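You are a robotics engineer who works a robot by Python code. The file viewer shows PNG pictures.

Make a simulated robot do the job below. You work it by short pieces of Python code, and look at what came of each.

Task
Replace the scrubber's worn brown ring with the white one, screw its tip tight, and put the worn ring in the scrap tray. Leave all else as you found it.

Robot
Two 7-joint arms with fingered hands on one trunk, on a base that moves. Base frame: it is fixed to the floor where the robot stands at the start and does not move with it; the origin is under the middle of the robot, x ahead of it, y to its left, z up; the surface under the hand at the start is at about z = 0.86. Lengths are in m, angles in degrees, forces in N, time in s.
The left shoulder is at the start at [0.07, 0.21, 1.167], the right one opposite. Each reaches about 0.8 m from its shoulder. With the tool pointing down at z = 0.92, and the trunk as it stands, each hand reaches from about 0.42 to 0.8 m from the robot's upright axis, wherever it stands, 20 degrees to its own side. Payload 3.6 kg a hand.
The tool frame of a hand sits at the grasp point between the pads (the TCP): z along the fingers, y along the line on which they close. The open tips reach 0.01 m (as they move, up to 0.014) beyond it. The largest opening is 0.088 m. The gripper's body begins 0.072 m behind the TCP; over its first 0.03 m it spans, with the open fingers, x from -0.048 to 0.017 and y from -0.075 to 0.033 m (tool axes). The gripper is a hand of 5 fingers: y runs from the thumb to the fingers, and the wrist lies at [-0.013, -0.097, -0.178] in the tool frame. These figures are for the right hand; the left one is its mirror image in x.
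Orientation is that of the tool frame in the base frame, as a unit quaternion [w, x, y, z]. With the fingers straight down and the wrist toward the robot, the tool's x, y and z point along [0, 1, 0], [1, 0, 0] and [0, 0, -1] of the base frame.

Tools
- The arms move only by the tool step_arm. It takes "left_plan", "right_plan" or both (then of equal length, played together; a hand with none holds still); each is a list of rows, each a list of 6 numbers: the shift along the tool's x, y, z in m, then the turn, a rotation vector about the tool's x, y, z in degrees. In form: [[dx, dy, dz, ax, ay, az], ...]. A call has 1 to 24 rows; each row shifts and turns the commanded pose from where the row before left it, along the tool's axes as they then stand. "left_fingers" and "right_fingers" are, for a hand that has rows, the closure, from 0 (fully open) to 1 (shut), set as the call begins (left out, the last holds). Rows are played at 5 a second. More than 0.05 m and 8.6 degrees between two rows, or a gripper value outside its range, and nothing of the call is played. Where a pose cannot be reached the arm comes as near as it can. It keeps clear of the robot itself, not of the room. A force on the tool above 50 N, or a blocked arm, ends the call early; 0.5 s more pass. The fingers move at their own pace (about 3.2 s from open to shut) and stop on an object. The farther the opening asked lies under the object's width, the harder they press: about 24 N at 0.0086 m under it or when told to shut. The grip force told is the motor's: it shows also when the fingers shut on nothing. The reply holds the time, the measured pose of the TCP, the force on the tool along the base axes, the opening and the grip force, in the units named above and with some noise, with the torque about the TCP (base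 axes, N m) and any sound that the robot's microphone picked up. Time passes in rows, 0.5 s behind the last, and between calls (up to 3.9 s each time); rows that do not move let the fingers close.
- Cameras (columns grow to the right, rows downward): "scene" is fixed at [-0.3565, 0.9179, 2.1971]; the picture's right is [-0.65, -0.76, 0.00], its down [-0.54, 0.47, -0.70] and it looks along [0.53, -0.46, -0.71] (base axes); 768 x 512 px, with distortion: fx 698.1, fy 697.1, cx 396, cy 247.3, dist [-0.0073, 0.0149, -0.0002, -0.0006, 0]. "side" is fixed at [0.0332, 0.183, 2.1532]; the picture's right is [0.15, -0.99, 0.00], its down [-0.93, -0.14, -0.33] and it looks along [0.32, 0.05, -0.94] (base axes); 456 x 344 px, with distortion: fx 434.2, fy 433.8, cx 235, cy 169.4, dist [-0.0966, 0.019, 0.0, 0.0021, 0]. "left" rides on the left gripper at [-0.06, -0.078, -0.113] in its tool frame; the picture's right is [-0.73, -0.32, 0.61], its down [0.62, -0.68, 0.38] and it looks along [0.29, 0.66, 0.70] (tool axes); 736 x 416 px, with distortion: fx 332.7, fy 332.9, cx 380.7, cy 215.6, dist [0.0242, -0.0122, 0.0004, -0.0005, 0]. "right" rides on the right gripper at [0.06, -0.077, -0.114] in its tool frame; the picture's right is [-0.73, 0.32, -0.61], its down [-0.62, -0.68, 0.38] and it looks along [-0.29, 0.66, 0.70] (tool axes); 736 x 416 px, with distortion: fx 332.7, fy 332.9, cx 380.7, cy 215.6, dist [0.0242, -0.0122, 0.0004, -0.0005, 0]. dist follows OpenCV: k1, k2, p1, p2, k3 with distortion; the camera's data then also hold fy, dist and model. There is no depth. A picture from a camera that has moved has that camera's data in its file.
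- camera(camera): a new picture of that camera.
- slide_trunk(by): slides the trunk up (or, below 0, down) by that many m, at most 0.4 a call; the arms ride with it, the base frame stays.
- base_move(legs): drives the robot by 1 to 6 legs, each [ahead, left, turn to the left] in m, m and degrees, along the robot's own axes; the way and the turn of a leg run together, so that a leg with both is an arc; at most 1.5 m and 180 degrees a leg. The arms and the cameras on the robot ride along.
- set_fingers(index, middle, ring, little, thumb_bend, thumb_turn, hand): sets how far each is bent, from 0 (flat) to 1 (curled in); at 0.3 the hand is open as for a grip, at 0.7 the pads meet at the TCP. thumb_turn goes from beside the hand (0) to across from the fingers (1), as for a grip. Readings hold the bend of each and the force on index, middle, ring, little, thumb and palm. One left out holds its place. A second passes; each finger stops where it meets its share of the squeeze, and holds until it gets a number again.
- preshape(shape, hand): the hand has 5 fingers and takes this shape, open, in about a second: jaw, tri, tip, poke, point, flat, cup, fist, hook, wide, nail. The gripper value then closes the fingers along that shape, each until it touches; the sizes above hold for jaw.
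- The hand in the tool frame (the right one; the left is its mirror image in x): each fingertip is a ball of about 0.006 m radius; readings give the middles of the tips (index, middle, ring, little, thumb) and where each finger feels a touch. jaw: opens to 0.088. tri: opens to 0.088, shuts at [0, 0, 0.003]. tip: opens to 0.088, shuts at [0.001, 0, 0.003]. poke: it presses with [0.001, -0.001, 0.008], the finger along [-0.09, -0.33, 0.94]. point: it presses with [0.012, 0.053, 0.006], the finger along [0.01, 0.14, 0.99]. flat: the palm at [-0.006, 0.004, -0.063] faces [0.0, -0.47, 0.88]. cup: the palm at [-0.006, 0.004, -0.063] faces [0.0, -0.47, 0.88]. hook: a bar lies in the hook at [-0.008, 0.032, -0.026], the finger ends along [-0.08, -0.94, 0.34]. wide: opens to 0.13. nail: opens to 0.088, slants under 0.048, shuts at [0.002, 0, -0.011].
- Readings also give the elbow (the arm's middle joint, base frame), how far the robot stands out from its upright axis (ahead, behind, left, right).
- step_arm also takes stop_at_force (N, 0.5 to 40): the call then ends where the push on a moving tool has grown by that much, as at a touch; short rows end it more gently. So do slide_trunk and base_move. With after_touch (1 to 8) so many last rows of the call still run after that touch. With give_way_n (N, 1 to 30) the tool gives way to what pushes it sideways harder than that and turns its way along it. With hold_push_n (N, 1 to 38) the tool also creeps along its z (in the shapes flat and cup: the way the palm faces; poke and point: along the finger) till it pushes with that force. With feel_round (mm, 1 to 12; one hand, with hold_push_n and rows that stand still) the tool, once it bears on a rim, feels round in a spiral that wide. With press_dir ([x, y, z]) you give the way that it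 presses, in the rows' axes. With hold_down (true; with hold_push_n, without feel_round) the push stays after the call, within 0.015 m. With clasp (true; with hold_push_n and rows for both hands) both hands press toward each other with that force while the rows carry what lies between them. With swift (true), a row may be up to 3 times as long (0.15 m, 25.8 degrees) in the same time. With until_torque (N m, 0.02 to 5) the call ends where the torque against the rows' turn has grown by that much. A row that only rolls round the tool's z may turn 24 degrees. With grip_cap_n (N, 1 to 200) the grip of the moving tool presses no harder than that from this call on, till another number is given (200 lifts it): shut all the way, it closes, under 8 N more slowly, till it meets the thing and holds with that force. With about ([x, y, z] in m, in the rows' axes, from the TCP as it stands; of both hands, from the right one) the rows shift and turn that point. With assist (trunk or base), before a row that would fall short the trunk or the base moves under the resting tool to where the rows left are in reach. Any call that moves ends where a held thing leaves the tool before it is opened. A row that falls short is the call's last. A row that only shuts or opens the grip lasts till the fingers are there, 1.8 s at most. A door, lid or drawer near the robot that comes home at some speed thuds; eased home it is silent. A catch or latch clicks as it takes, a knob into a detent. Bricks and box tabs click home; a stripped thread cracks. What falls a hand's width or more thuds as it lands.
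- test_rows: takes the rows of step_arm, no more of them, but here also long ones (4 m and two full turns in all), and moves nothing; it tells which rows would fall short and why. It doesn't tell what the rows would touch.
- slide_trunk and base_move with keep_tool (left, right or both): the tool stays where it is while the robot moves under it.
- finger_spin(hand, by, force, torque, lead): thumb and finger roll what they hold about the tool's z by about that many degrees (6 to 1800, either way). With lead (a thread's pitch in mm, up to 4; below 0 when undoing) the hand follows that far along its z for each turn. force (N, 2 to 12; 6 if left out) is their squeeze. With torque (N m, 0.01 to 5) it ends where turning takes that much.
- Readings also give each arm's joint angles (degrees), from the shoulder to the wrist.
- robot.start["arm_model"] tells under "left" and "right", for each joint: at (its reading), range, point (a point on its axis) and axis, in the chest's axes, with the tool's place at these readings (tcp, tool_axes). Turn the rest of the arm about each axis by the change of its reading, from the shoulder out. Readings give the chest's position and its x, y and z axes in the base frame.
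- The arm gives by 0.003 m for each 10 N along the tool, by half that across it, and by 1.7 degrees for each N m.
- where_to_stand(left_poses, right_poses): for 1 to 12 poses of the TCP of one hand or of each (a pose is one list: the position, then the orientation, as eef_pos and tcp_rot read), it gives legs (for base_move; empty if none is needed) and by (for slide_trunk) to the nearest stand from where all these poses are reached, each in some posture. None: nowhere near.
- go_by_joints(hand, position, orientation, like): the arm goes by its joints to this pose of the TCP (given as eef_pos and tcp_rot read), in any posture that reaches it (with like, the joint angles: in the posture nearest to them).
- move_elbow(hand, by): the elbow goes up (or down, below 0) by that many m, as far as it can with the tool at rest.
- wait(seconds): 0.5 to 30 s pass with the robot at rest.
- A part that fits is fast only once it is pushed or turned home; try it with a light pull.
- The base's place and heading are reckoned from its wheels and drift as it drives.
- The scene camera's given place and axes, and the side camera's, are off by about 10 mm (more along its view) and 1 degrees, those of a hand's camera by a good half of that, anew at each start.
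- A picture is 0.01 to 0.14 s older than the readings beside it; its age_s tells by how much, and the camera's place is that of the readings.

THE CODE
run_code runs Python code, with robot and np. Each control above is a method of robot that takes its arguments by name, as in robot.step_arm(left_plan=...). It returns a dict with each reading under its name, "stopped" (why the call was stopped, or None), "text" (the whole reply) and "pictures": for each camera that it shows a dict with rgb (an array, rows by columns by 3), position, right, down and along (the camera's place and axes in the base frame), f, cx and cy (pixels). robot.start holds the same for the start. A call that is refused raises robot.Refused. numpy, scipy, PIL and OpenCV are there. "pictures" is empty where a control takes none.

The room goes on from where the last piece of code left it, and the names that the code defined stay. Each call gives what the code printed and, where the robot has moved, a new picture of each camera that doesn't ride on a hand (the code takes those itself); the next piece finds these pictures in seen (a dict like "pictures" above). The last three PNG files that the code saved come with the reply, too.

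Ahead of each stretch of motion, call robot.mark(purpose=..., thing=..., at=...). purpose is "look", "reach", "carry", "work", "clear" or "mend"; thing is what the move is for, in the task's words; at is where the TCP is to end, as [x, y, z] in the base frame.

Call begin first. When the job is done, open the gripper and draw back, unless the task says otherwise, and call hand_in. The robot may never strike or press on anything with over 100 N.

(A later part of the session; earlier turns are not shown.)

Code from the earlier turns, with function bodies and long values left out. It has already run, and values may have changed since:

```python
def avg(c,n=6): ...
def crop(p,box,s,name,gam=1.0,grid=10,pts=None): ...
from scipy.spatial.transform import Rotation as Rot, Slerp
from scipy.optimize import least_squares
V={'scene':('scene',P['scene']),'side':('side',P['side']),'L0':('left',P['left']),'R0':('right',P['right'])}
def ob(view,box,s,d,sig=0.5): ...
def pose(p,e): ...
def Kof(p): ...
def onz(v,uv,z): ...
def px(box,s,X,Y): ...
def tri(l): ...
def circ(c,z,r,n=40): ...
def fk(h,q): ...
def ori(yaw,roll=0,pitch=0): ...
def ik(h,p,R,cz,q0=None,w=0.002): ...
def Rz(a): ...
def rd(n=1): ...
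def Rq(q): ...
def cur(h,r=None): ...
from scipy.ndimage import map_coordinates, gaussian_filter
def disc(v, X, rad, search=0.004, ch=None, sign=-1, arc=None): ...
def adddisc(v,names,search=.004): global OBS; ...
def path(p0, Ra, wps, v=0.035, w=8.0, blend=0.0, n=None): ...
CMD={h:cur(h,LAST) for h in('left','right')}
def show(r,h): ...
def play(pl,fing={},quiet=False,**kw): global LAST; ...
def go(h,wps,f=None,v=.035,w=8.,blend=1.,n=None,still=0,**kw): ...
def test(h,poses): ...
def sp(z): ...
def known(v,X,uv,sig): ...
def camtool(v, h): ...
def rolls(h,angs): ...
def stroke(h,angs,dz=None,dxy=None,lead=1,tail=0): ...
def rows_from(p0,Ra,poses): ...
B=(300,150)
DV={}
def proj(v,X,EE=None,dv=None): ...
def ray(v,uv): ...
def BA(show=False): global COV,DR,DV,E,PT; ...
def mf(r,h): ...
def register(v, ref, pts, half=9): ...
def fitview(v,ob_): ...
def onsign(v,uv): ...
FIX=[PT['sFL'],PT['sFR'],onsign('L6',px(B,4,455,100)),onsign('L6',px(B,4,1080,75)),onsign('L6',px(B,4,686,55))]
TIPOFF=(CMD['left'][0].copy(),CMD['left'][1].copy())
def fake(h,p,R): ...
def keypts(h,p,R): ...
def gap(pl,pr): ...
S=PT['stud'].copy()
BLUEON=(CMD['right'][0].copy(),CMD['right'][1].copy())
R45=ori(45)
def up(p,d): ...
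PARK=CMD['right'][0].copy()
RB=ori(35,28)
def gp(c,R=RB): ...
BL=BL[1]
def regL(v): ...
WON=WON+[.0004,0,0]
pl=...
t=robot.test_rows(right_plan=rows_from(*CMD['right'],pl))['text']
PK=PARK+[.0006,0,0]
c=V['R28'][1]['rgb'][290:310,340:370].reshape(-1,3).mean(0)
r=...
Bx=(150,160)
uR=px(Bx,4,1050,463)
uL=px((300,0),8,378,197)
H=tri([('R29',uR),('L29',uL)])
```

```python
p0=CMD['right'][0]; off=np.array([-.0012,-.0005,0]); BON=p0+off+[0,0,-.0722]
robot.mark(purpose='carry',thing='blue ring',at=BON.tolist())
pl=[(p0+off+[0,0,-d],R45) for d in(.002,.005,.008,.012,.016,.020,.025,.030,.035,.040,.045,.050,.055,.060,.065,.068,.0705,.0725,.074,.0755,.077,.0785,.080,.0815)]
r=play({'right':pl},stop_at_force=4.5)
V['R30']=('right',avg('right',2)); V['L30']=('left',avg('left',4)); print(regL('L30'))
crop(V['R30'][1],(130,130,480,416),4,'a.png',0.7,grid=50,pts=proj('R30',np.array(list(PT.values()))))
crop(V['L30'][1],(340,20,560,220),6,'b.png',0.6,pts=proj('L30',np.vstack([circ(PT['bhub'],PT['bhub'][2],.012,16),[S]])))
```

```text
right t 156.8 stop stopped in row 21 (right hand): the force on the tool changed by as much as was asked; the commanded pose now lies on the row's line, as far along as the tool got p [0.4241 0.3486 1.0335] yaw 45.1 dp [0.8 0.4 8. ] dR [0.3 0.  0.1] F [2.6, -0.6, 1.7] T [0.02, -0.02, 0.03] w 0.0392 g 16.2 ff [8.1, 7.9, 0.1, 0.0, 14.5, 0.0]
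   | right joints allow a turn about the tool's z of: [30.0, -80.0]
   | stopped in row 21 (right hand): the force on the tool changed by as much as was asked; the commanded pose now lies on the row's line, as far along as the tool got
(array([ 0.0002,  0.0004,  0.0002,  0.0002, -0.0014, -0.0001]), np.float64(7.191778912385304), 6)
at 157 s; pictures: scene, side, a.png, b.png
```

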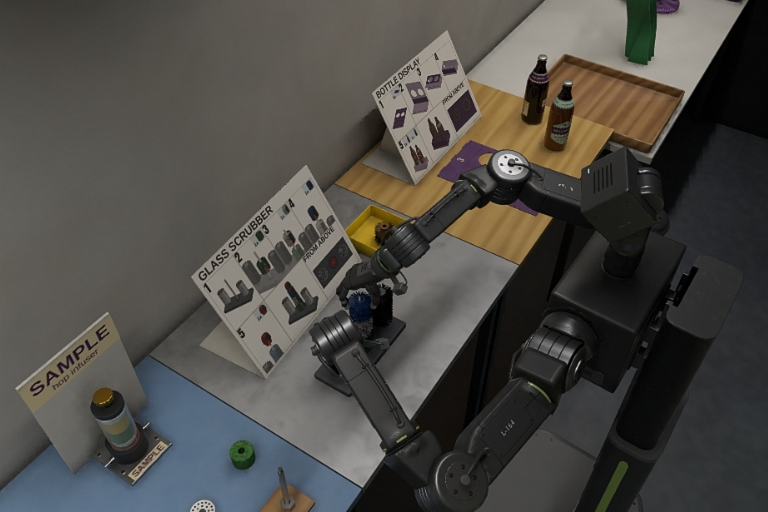

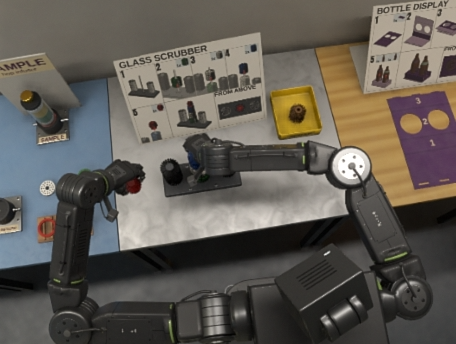

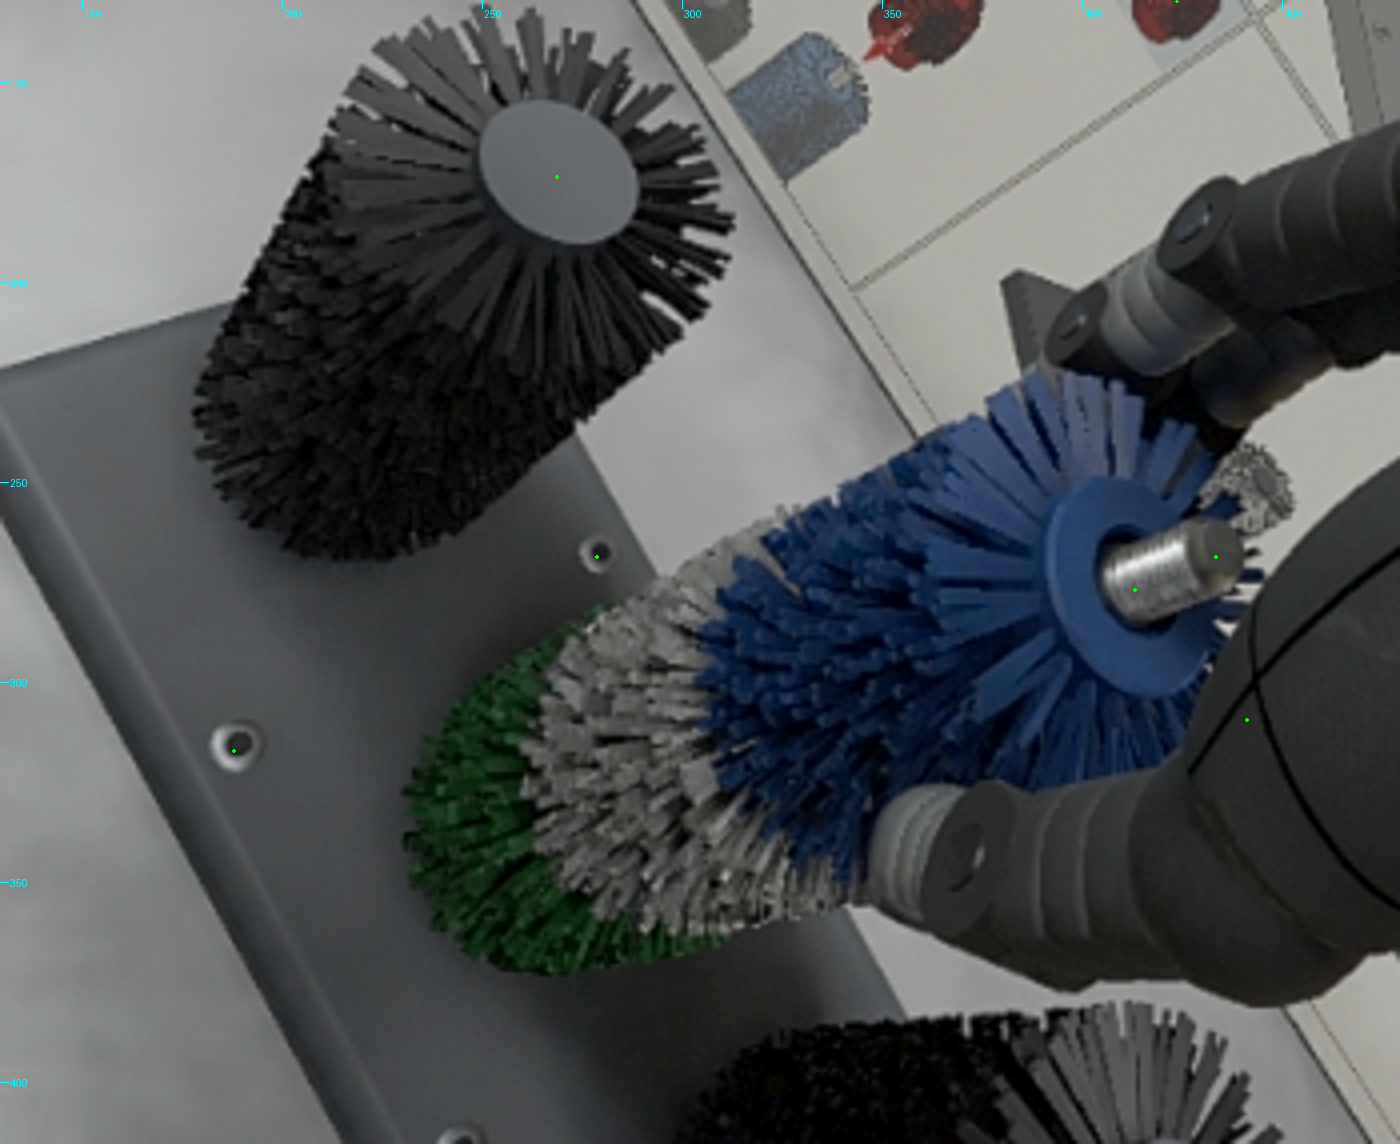

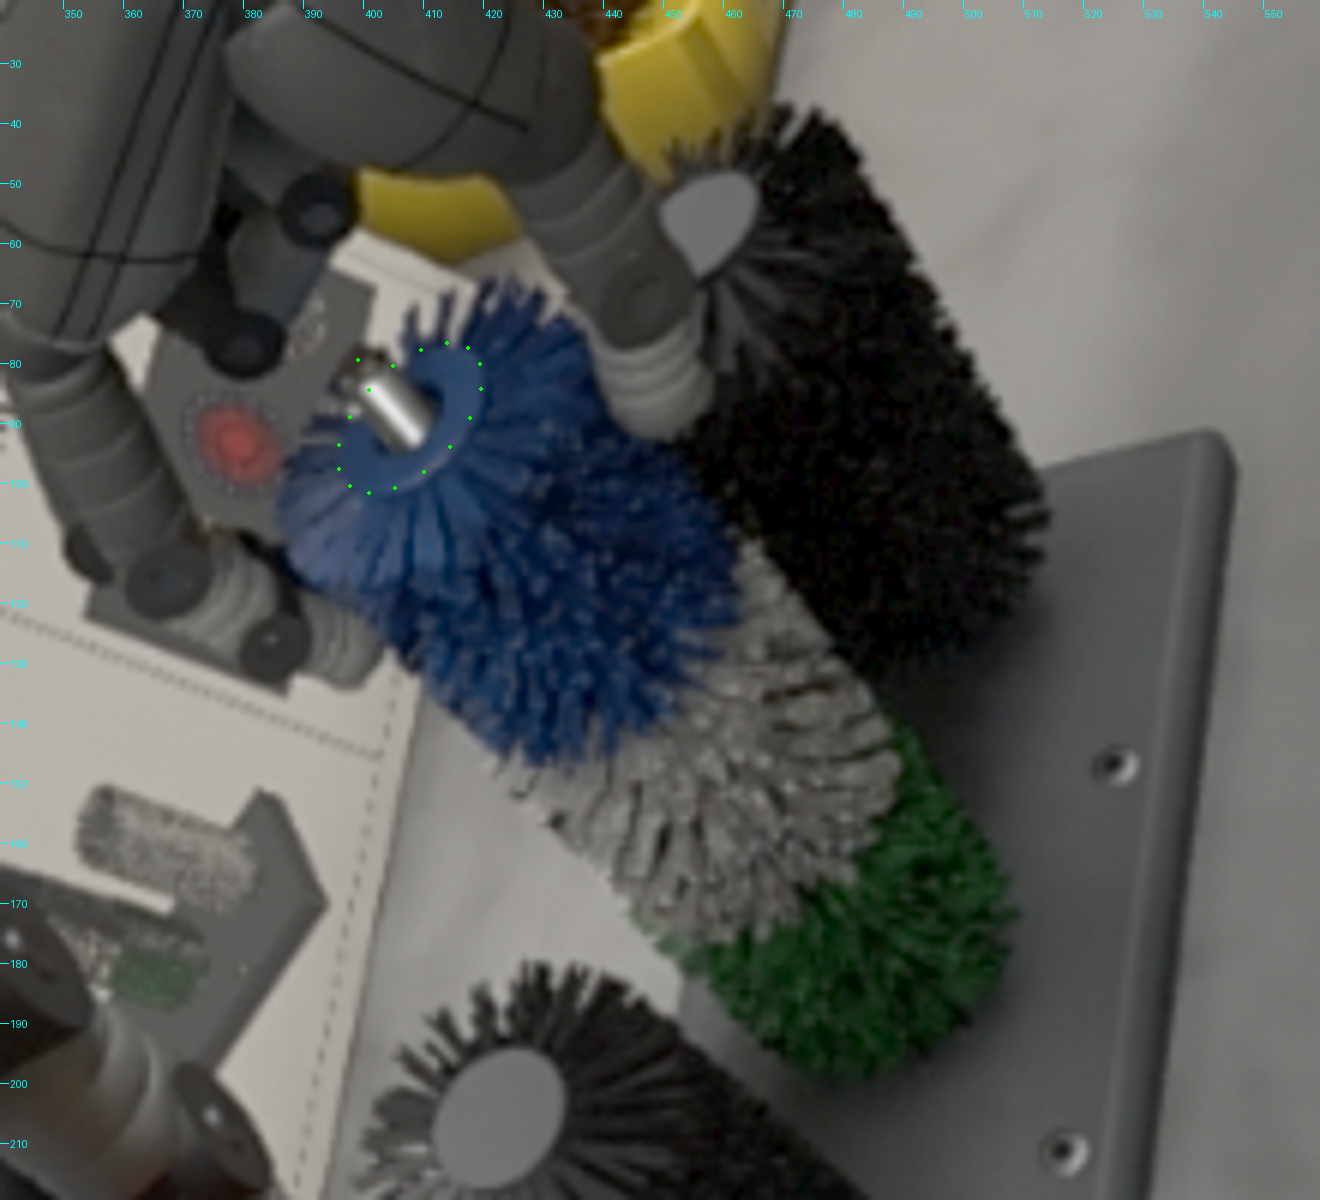

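```python
CMD['right']=(up(BON,-.0008),R45)
RW=(np.array([.47,.09,1.12]),ori(68))
pr=[CMD['right']]+path(*CMD['right'],[(up(BON,.062),R45),(BON+[.005,-.04,.08],ori(48)),RW],v=.032,blend=.8)
pl=[CMD['left']]*5+path(*CMD['left'],[(up(TIPOFF[0],.028),ori(40)),(up(TIPOFF[0],.012),TIPOFF[1])],blend=1.)
pr+=[pr[-1]]*(len(pl)-len(pr)); print(len(pl),gap(pl,pr).round(3))
t=robot.test_rows(left_plan=rows_from(*CMD['left'],pl),right_plan=rows_from(*CMD['right'],pr))['text']; print(t)
if 'every row' in t and gap(pl,pr).min()>.04:
    robot.mark(purpose='carry',thing="scrubber's tip",at=TIPOFF[0].tolist())
    r=play({'left':pl,'right':pr},{'right':.2})
    V['L31']=('left',avg('left',4)); V['R31']=('right',avg('right',4))
    allp=np.array(list(PT.values()))
    crop(V['L31'][1],(300,150,650,416),4,'a.png',0.6,pts=proj('L31',allp))
    crop(V['R31'][1],(0,0,736,416),2,'b.png',0.6,grid=50,pts=proj('R31',allp))
    print(camtool('L31','left')[0],CMD['left'][0],r['left_joint angles'])
```

```text
17 [0.078 0.082 0.092 0.103 0.121 0.133 0.142 0.153 0.167 0.182 0.189 0.182 0.162 0.133 0.114 0.103 0.1  ]
every row is in reach
left fingertips at the last pose, as now bent (base frame): [[0.444, 0.362, 1.091], [0.432, 0.37, 1.09], [0.406, 0.357, 1.148], [0.397, 0.363, 1.152], [0.411, 0.329, 1.09]]
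right fingertips at the last pose, as now bent (base frame): [[0.473, 0.118, 1.117], [0.487, 0.112, 1.117], [0.488, 0.079, 1.175], [0.498, 0.076, 1.179], [0.459, 0.064, 1.117]]
left t 162.6 stop None p [0.4256 0.3467 1.0933] yaw 53.6 dp [ 0.9 -2.2 -0.6] dR [ 0.2 -0.2 -0.4] F [0.2, -0.5, -1.2] T [-0.01, 0.01, -0.01] w 0.0304 g 20.4 ff [9.8, 9.4, 0.0, 0.0, 19.9, 0.0]
   | left joints allow a turn about the tool's z of: [140.0, -10.0]
   | right joints allow a turn about the tool's z of: [130.0, -70.0]
right t 162.6 stop None p [0.4708 0.0915 1.1183] yaw 68.0 dp [ 0.8  1.5 -1.7] dR [ 0.1 -0.  -0. ] F [0.5, -0.4, 1.1] T [-0.03, -0.05, 0.0] w 0.0722 g 0.1 ff [0.1, 0.0, 0.1, 0.0, 0.0, 0.1]
   | left joints allow a turn about the tool's z of: [140.0, -10.0]
   | right joints allow a turn about the tool's z of: [130.0, -70.0]
[0.4254 0.3476 1.0942] [0.4247 0.3489 1.0939] [-31.8, 144.0, 39.1, 117.0, 88.6, -71.8, 105.0]
at 163 s; pictures: scene, side, a.png, b.png
```

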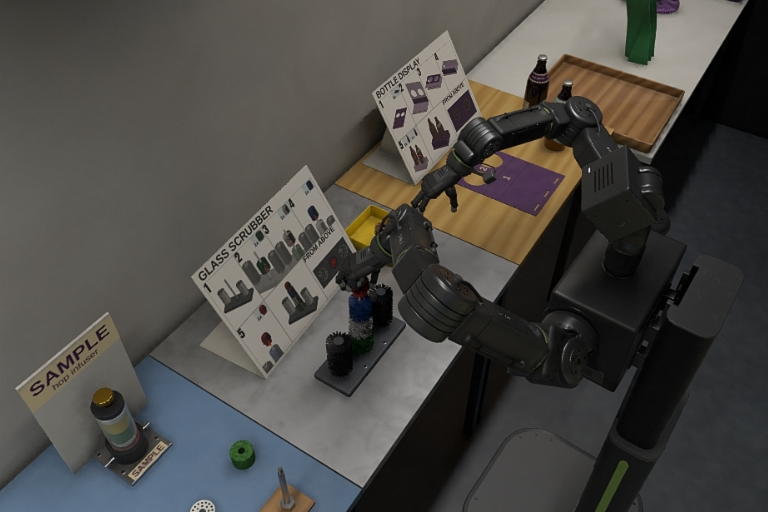

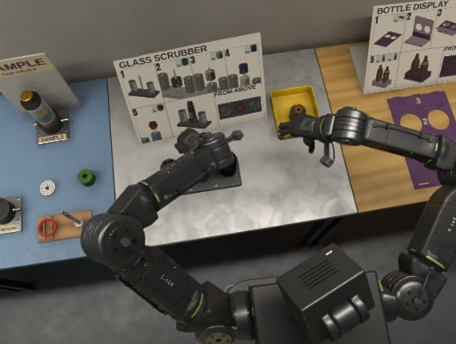

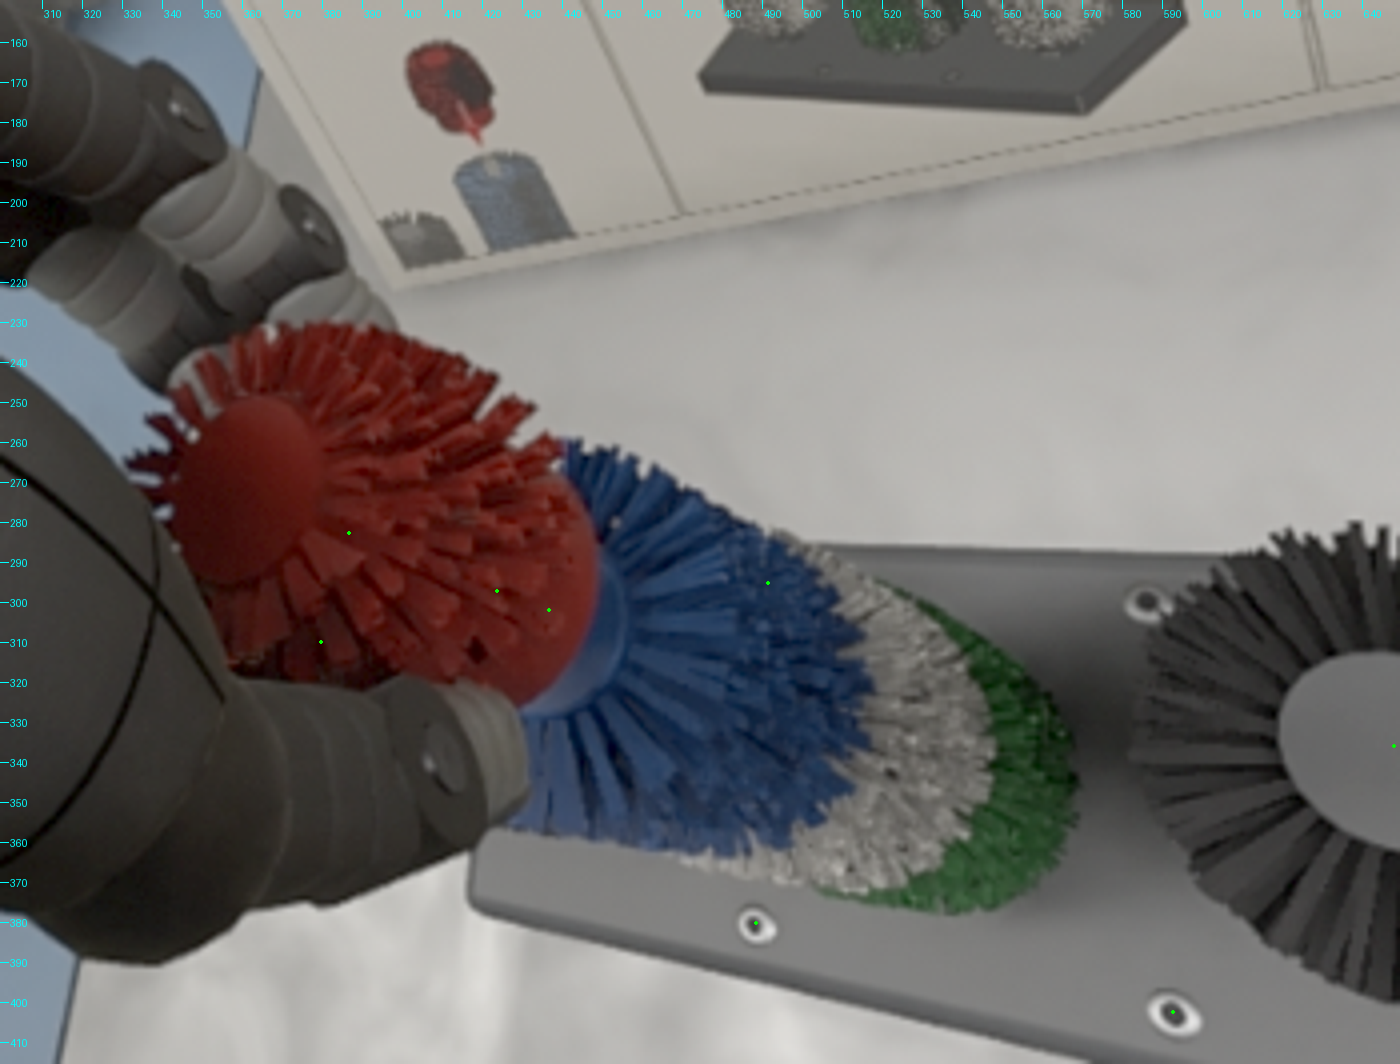

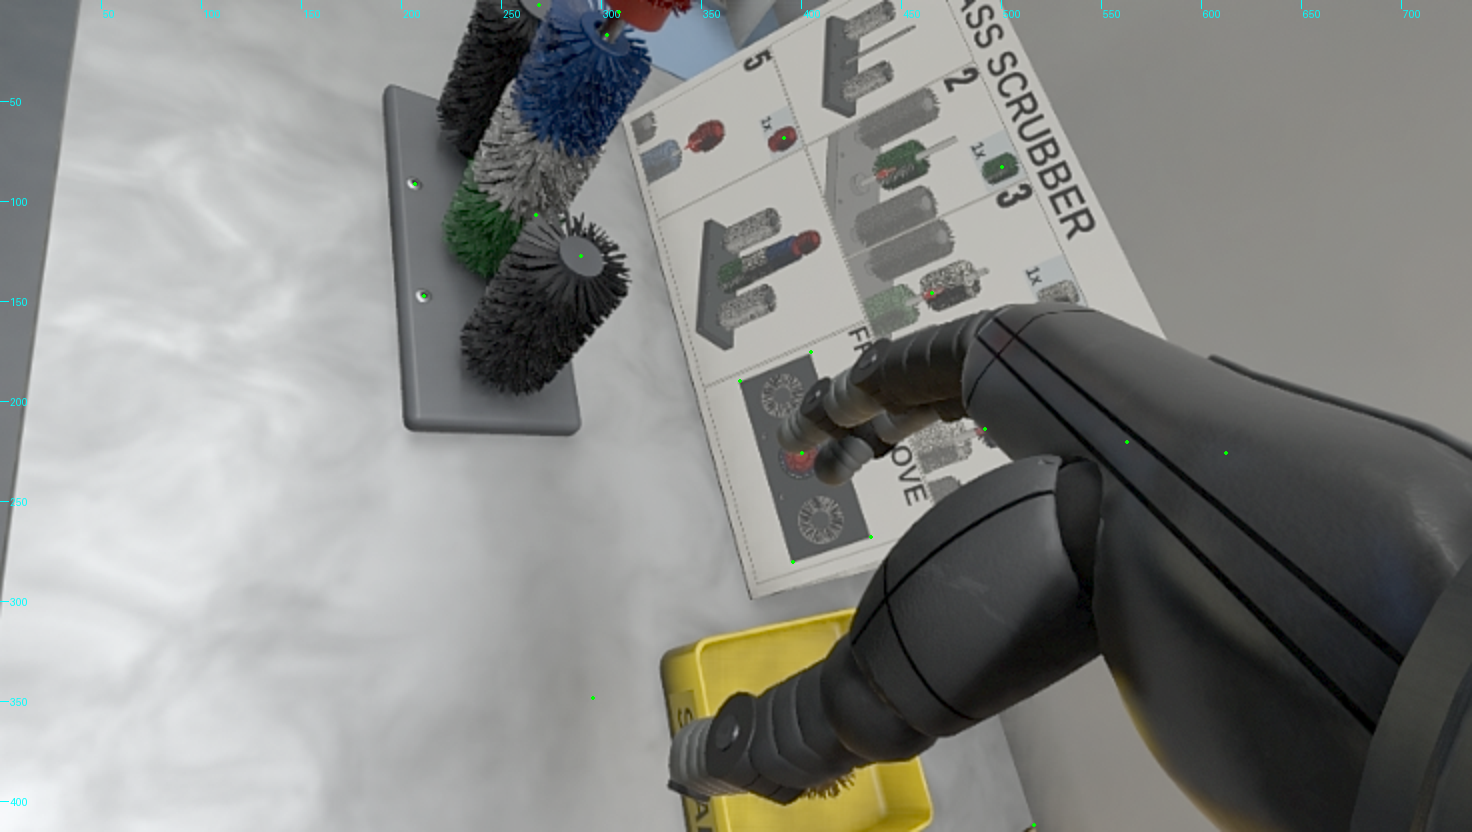

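```python
def regT(v,ref='L6'):
    o=register(v,ref,FIX); o.append((PT['Rp'],disc(v,PT['Rp'],.011,.003)[0])); f=fitview(v,o)
    p,R=camtool(v,'left'); c=np.array(V[v][1]['position']); dR=Rot.from_rotvec(DV[v][3:]).as_matrix()
    return c+DV[v][:3]+dR@(p-c),dR@R,f[1:]
def tipat(v,uv):
    t,d=ray(v,uv); s=((S-t)[:2]@d[:2])/(d[:2]@d[:2]); return t+s*d
for v,uv in [('L4',(248,483)),('L7',(247,495)),('L9',(260,500)),('L10',(241,485)),('L11',(246,485)),('L31',(246,489))]:
    p,R,f=regT(v); print(v,f,'tcp',p,'tilt',np.degrees(R[:2,2]).round(2),'tip',tipat(v,px(B,4,*uv)))
print(fitview('R31',[(PT['Rp'],disc('R31',PT['Rp'],.0112,.003)[0]),(PT['sFL'],px((0,0),2,414,183)),(PT['sFR'],px((0,0),2,423,295.5)),(PT['ri'],px((0,0),2,783,139))]))
crop(V['R31'][1],(270,0,360,50),14,'b.png',0.6,pts=proj('R31',np.vstack([circ(S,1.069,.017,24),circ(S,1.0488,.012,16),[S]])))
crop(V['L31'][1],(320,220,480,350),8,'a.png',0.6,pts=proj('L31',np.vstack([circ(S,1.069,.017,36),circ(S,1.110,.0089,16)])))
```

```text
L4 (np.float64(1.0877880907999298), 6) tcp [0.4248 0.3494 1.0762] tilt [ 0.35 -0.24] tip [0.4248 0.3487 1.0922]
L7 (np.float64(1.3821798381081498), 6) tcp [0.4253 0.3487 1.0785] tilt [ 0.16 -0.01] tip [0.4242 0.3487 1.0931]
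L9 (np.float64(1.6803450560358846), 6) tcp [0.4254 0.3496 1.0806] tilt [ 0.46 -0.11] tip [0.4243 0.3487 1.0944]
L10 (np.float64(1.6228865813293372), 6) tcp [0.4243 0.3492 1.082 ] tilt [ 0.08 -0.09] tip [0.424  0.3487 1.0986]
L11 (np.float64(1.7628450230029482), 6) tcp [0.4248 0.3496 1.1069] tilt [ 0.03 -0.12] tip [0.4247 0.3487 1.1232]
L31 (np.float64(0.9654986082201169), 6) tcp [0.4258 0.3478 1.0936] tilt [0.25 0.08] tip [0.4252 0.3487 1.1077]
(array([-0.0004, -0.    , -0.0001, -0.0001, -0.0021,  0.0004]), np.float64(3.8645810717339533), 4)
at 163 s; pictures: b.png, a.png
```

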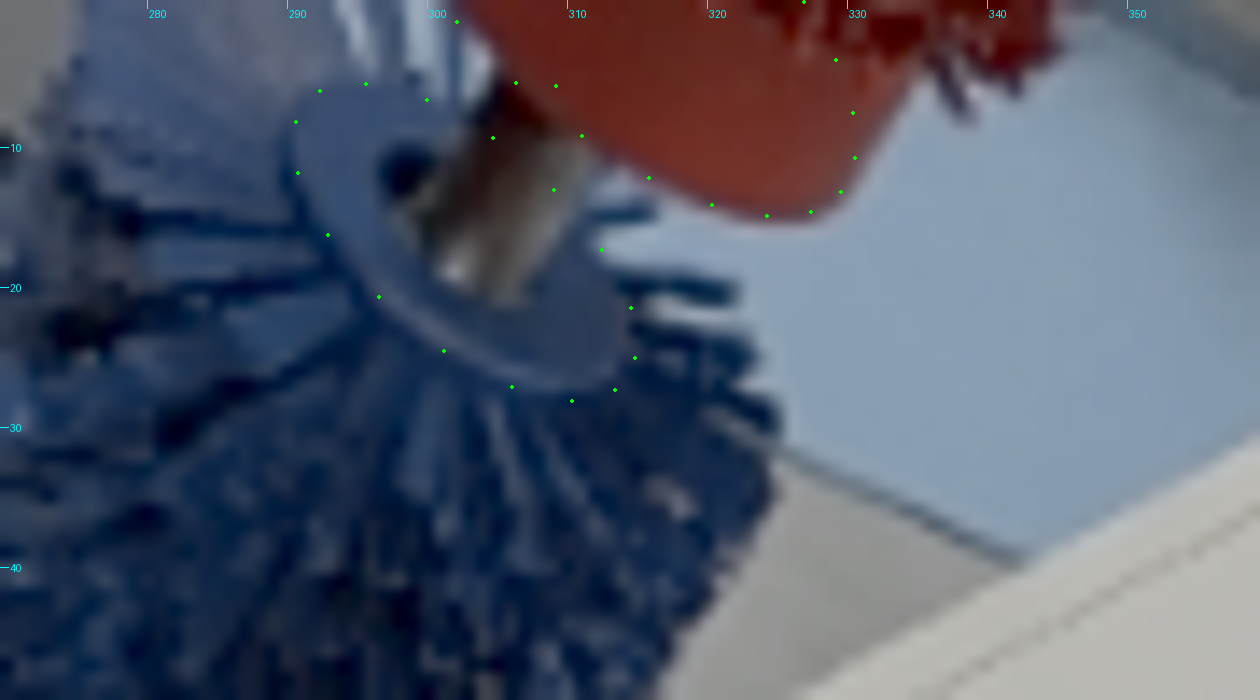

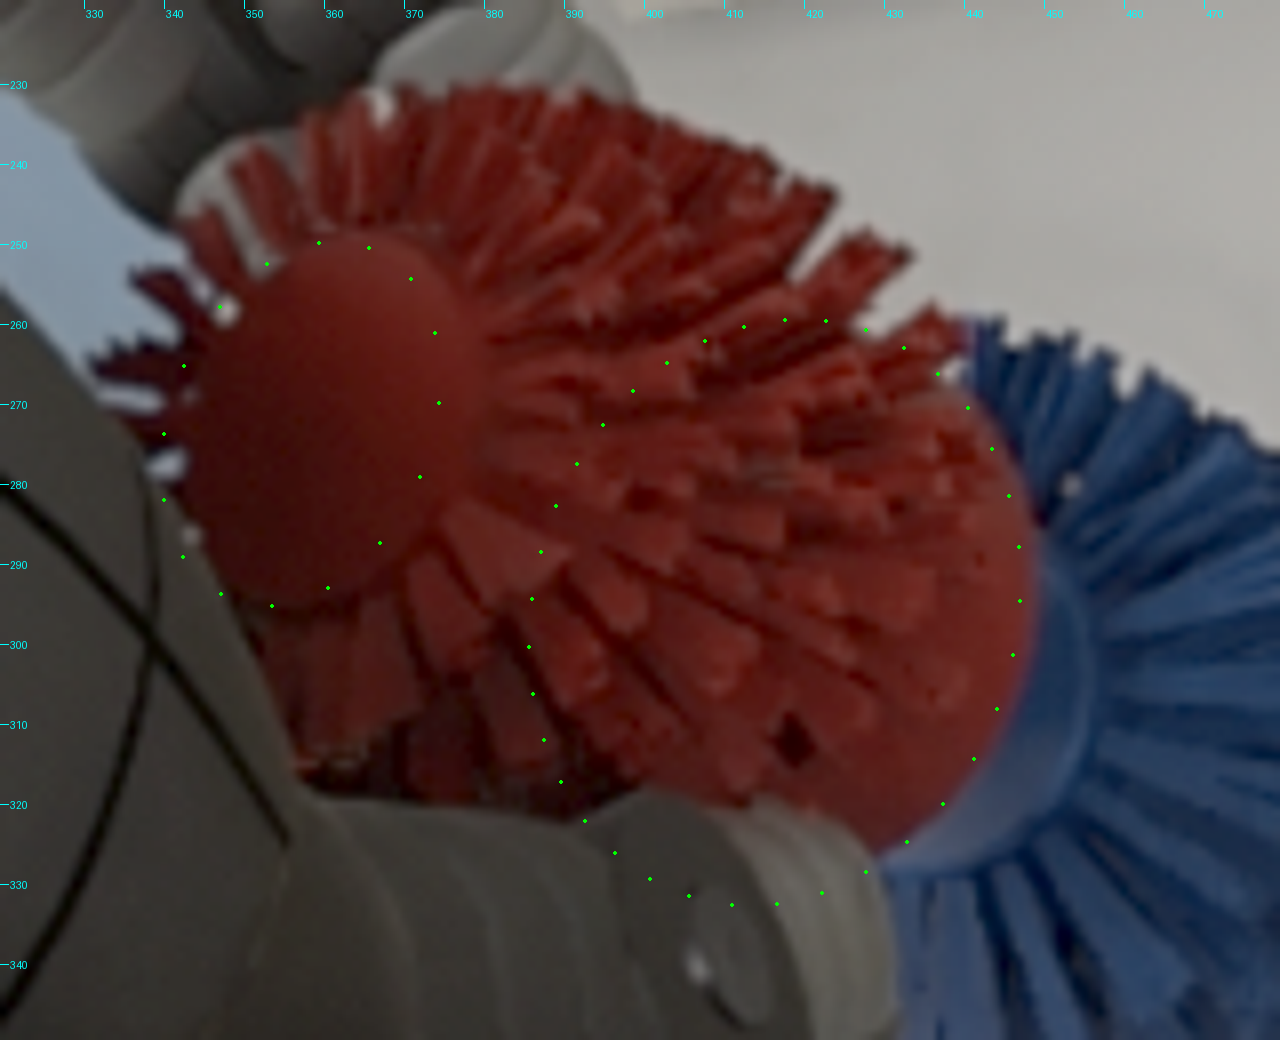

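```python
p0,RL=CMD['left']; off=np.array([-.0009,.0014,0])
robot.mark(purpose='carry',thing="scrubber's tip",at=[.4247,.349,1.0795])
pl=[(p0+off+[0,0,-d],RL) for d in(.002,.005,.0075,.0095,.011,.0125,.014,.015,.016,.017,.018,.019,.020)]
r=play({'left':pl},stop_at_force=3)
V['L32']=('left',avg('left',3)); V['R32']=('right',avg('right',3))
p,R,f=regT('L32'); print(f,p,np.degrees(R[:2,2]))
crop(V['L32'][1],(300,150,650,416),4,'a.png',0.6,pts=proj('L32',np.vstack([circ(S,1.056,.017,36),circ(S,1.097,.0089,16)])))
crop(V['R32'][1],(270,0,360,50),14,'b.png',0.6,pts=proj('R31',np.vstack([circ(S,1.056,.017,24)])))
```

```text
left t 164.4 stop stopped in row 7 (left hand): the force on the tool changed by as much as was asked; the commanded pose now lies on the row's line, as far along as the tool got p [0.4244 0.3482 1.0838] yaw 53.6 dp [ 0.6 -2.1  9.9] dR [ 0.2 -0.2 -0.4] F [-0.6, -0.1, -0.3] T [0.01, -0.01, 0.01] w 0.0304 g 20.2 ff [9.7, 9.3, 0.0, 0.0, 19.6, 0.0]
   | left joints allow a turn about the tool's z of: [150.0, -10.0]
   | stopped in row 7 (left hand): the force on the tool changed by as much as was asked; the commanded pose now lies on the row's line, as far along as the tool got
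(np.float64(1.8024043272777683), 6) [0.4244 0.3492 1.0848] [0.2126 0.0747]
at 164 s; pictures: scene, side, a.png, b.png
```

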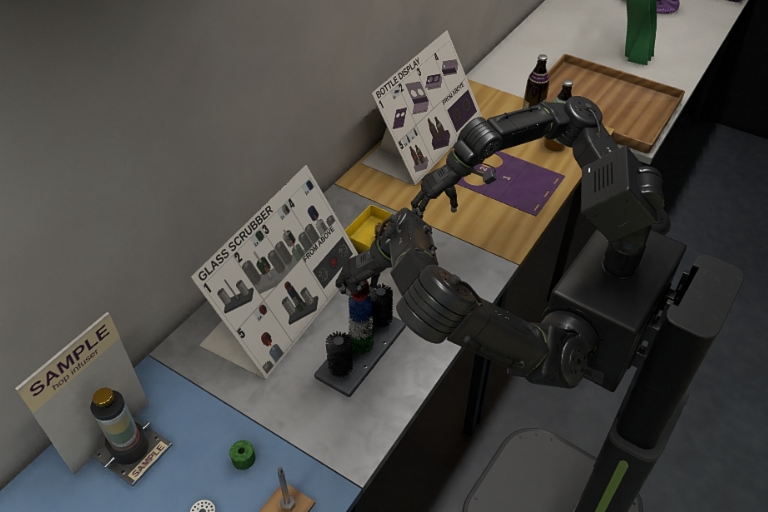

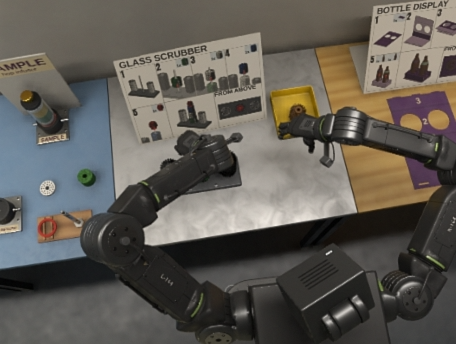

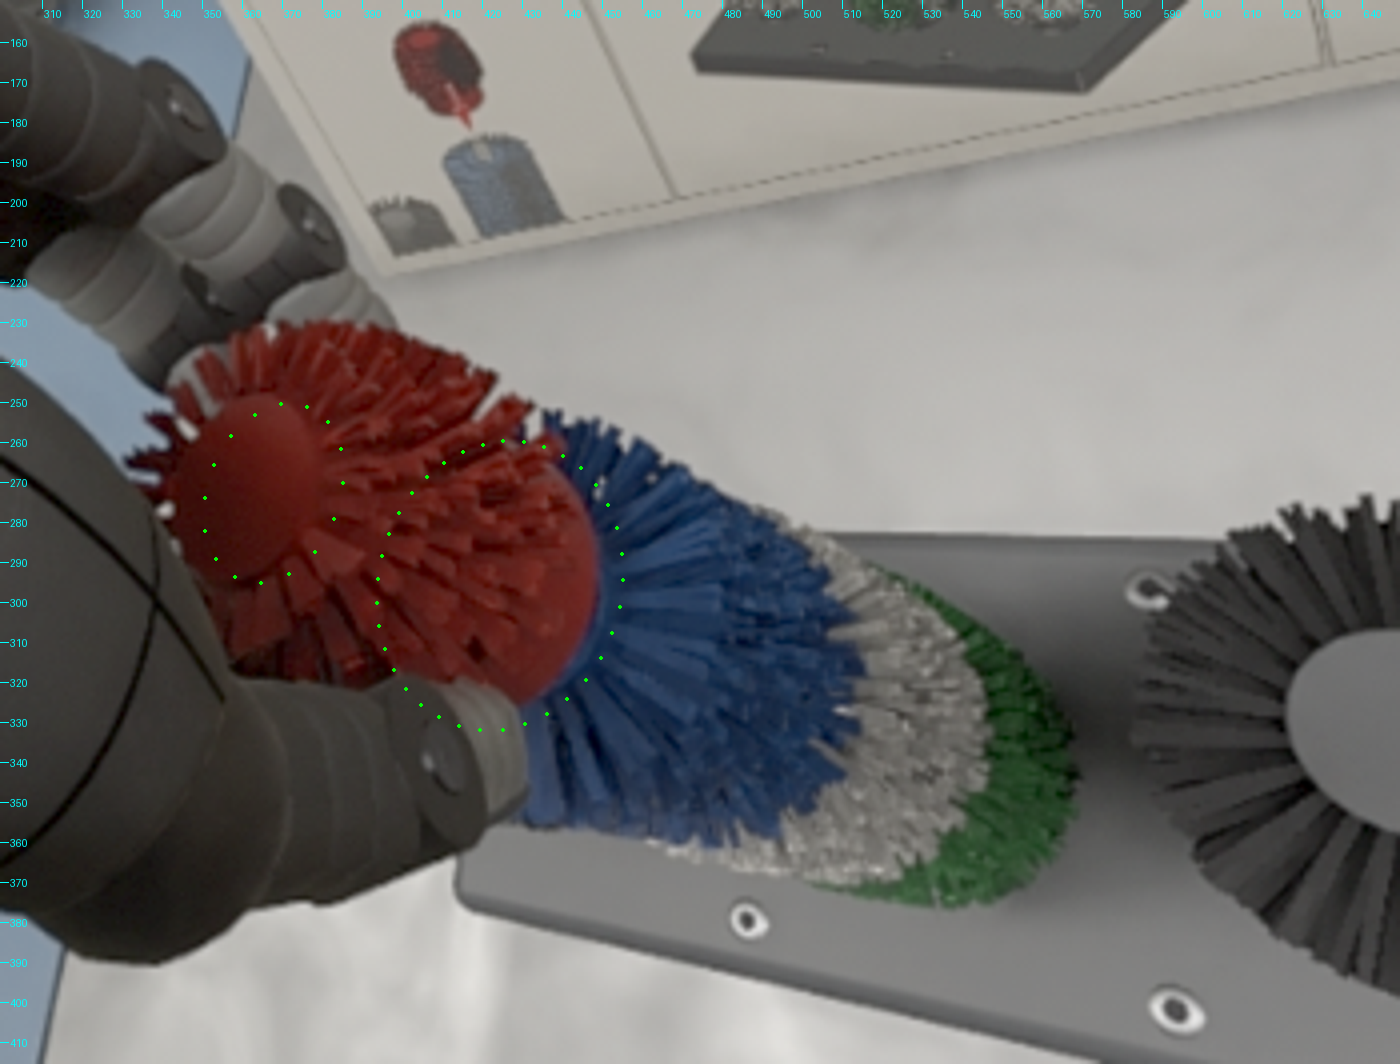

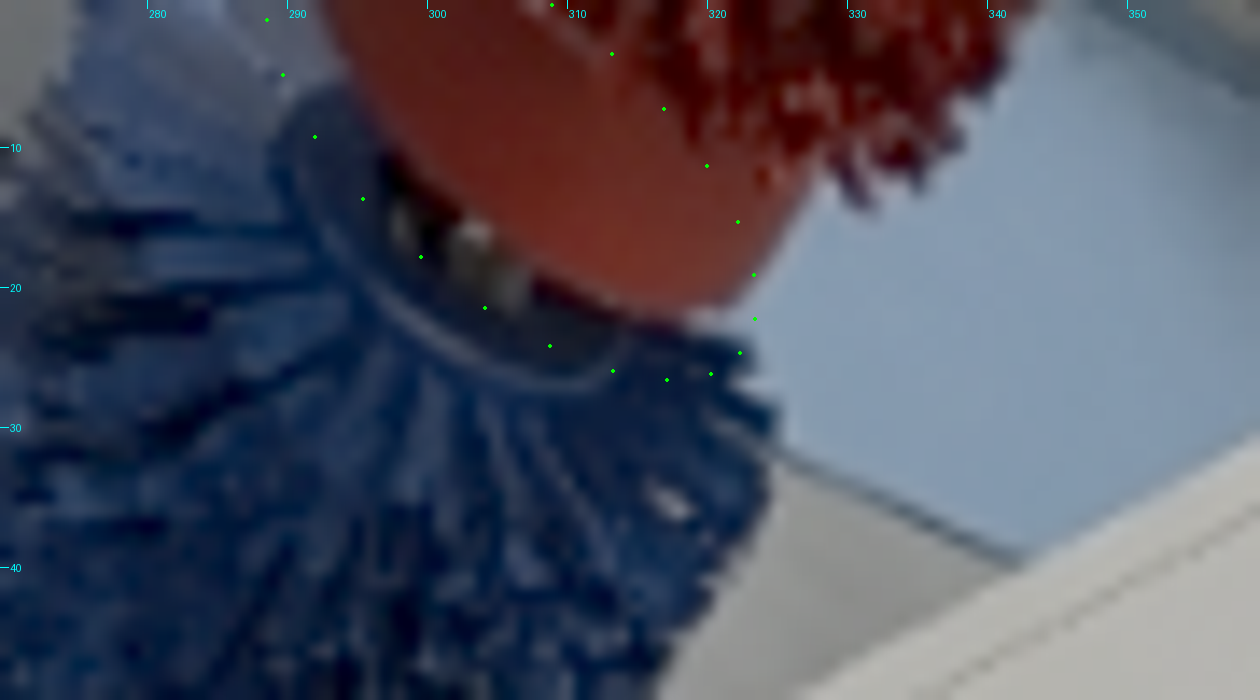

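```python
def regR(v):
    o=register(v,'R31',[PT['sFL'],PT['sFR'],PT['ri'],PT['gi'],PT['aBL']]); o.append((PT['Rp'],disc(v,PT['Rp'],.0112,.003)[0])); return fitview(v,o)
V['R32']=('right',avg('right',8)); V['L32']=('left',avg('left',8)); print(regR('R32'),regT('L32')[0])
def redness(v):
    a=V[v][1]['rgb'].astype(float); return a[...,0]-a[...,2]
def edgepts(v,c,z,rad,angs,L=7):
    g=redness(v); out=[]
    for a in np.radians(angs):
        u=np.array([np.cos(a),np.sin(a),0]); tng=np.array([-u[1],u[0],0]); X=np.r_[c[:2],z]+rad*u
        q=proj(v,np.array([X,X+.0005*tng,X+.001*u-[0,0,.001]])); t=q[1]-q[0]; n=np.array([-t[1],t[0]])/np.linalg.norm(t); n*=np.sign(n@(q[2]-q[0]))
        s=np.arange(-L,L,.1); uv=q[0]+s[:,None]*n
        if uv[:,1].min()<-3: continue
        pr=gaussian_filter(map_coordinates(g,[uv[:,1],uv[:,0]],order=3,mode='nearest'),4); i=np.argmin(np.gradient(pr)); out.append(uv[i])
    return np.array(out)
def view_az(v):
    t,_=ray(v,(300,200)); return np.degrees(np.arctan2(t[1]-S[1],t[0]-S[0]))
def circres(v,e,c,z,rad): return np.array([np.linalg.norm(onz(v,u,z)[:2]-c[:2])-rad for u in e])*1000
regT('L9');regT('L7');regT('L10')
for v,z in(('L7',1.0525),('L9',1.054),('L10',1.058),('L5',1.051)):
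    e=edgepts(v,S,z,.0165,view_az(v)+np.arange(-40,36,5))
    s=least_squares(lambda x:circres(v,e,S,x[0],x[1]),[z,.0165],x_scale=.001)
    s2=least_squares(lambda x:circres(v,e,x[:2],s.x[0],.0165),S[:2],x_scale=.001); print(v,view_az(v),s.x,np.std(s.fun),s2.x-S[:2],np.std(s2.fun))
for vl,vr,z in(('L31','R31',1.069),('L32','R32',1.0605)):
    eL=edgepts(vl,S,z,.0165,view_az(vl)+np.arange(-40,36,5)); eR=edgepts(vr,S,z,.0165,view_az(vr)+np.arange(-85,86,5),4)
    for rad in(.016,.0165,.017):
        s=least_squares(lambda x:np.r_[circres(vl,eL,x[:2],x[2],rad),.5*circres(vr,eR,x[:2],x[2],rad)],[S[0],S[1],z],x_scale=.001,loss='soft_l1',f_scale=.2); print(vl,rad,(s.x-S)*1000,np.std(s.fun))
crop(V['L32'][1],(380,240,480,350),9,'a.png',0.6,pts=eL)
crop(V['R32'][1],(270,0,360,50),14,'b.png',0.6,pts=eR)
```

```text
(array([-0.0002,  0.    ,  0.    , -0.0001, -0.0015,  0.0001]), np.float64(3.1104363226848544), 6) [0.4244 0.3492 1.0847]
L7 -86.94403671014875 [1.0525 0.0161] 0.08680185946668816 [-0.0002  0.0004] 0.07275672357365404
L9 -87.5686349540248 [1.0539 0.0163] 0.12600692381305112 [-0.0003  0.0002] 0.08524264499971286
L10 -87.90217058080505 [1.0584 0.0165] 0.22787921165783415 [-0.0006 -0.0001] 0.07571218622670386
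L5 140.9375093381056 [1.0501 0.0159] 0.1754304976923362 [ 0.0007 -0.0001] 0.11335974413073935
L31 0.016 [ 0.8735 -2.0224  8.3485] 0.09303480633213247
L31 0.0165 [ 0.788  -1.4704  8.3457] 0.11445599573691288
L31 0.017 [ 0.7032 -0.9359  8.3535] 0.15195064568454758
L32 0.016 [-0.3788 -0.3383 -0.7462] 0.17864462000300244
L32 0.0165 [-0.4355  0.1886 -0.7137] 0.2304179183045956
L32 0.017 [-0.4747  0.7064 -0.6781] 0.283114907476705
at 164 s; pictures: a.png, b.png
```

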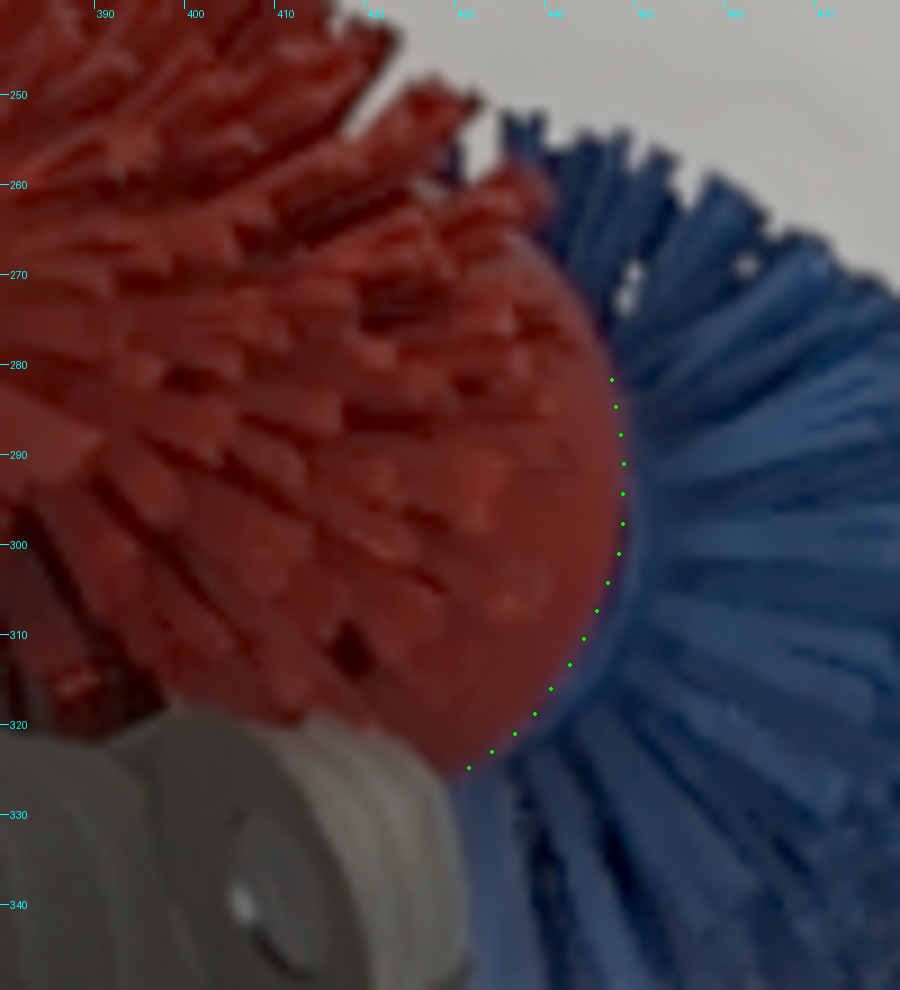

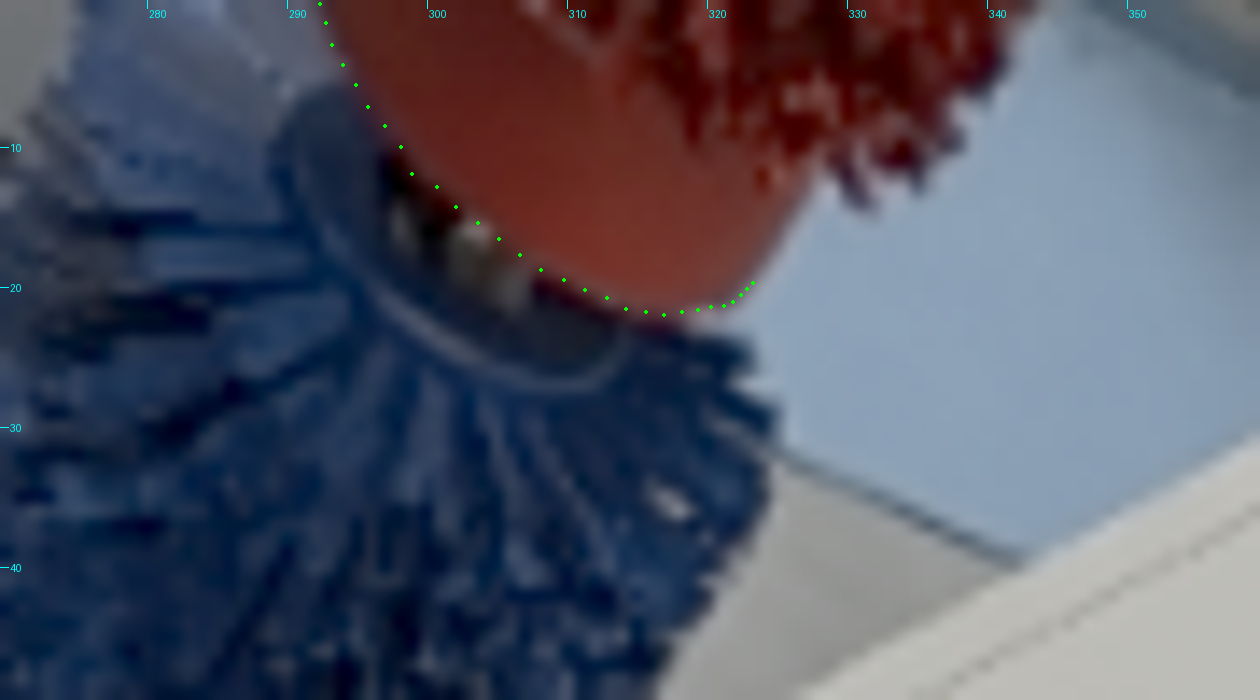

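```python
LXY=(p0+off)[:2].copy(); CMD['left']=(np.r_[LXY,1.0848],RL)
robot.mark(purpose='work',thing="scrubber's tip",at=[.4247,.349,1.079])
pl=stroke('left',[-a for a in [3,6,9,12,14,14,14,14,14,13,10,6,3]],dxy={0:(.0003,0)},lead=2,tail=3)
r=play({'left':pl},hold_push_n=4,until_torque=.25); print(r['left_fingertips'])
if not r['stopped']: CMD['left']=(np.r_[pl[-1][0][:2],r['left_eef_pos'][2]],pl[-1][1])
V['L33']=('left',avg('left',4)); V['R33']=('right',avg('right',4))
crop(V['L33'][1],(300,150,650,416),4,'a.png',0.6,pts=proj('L33',np.vstack([circ(S,1.056,.0162,36),circ(S,1.097,.0089,16),list(PT.values())])))
crop(V['R33'][1],(270,0,360,50),14,'b.png',0.6,pts=proj('R32',np.vstack([circ(S,1.056,.0162,24)])))
print(camtool('L33','left')[0])
```

```text
left t 168.2 stop None p [0.4254 0.3483 1.078 ] yaw -78.2 dp [ 1.3 -2.  -6.8] dR [ 0.2 -0.4 -0.2] F [2.2, 0.1, 3.8] T [-0.08, -0.01, 0.02] w 0.0311 g 20.4 ff [10.2, 10.1, 0.0, 0.0, 19.4, 0.0]
   | left_mean force: [1.65, -0.28, 4.17]
   | left joints allow a turn about the tool's z of: [20.0, -140.0]
[[-0.0083, 0.023, 0.003], [0.0079, 0.0222, 0.0029], [0.0205, -0.004, -0.0551], [0.0309, -0.0042, -0.0587], [-0.0002, -0.0243, 0.0029]]
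[0.4233 0.3485 1.0779]
at 168 s; pictures: scene, side, a.png, b.png
```

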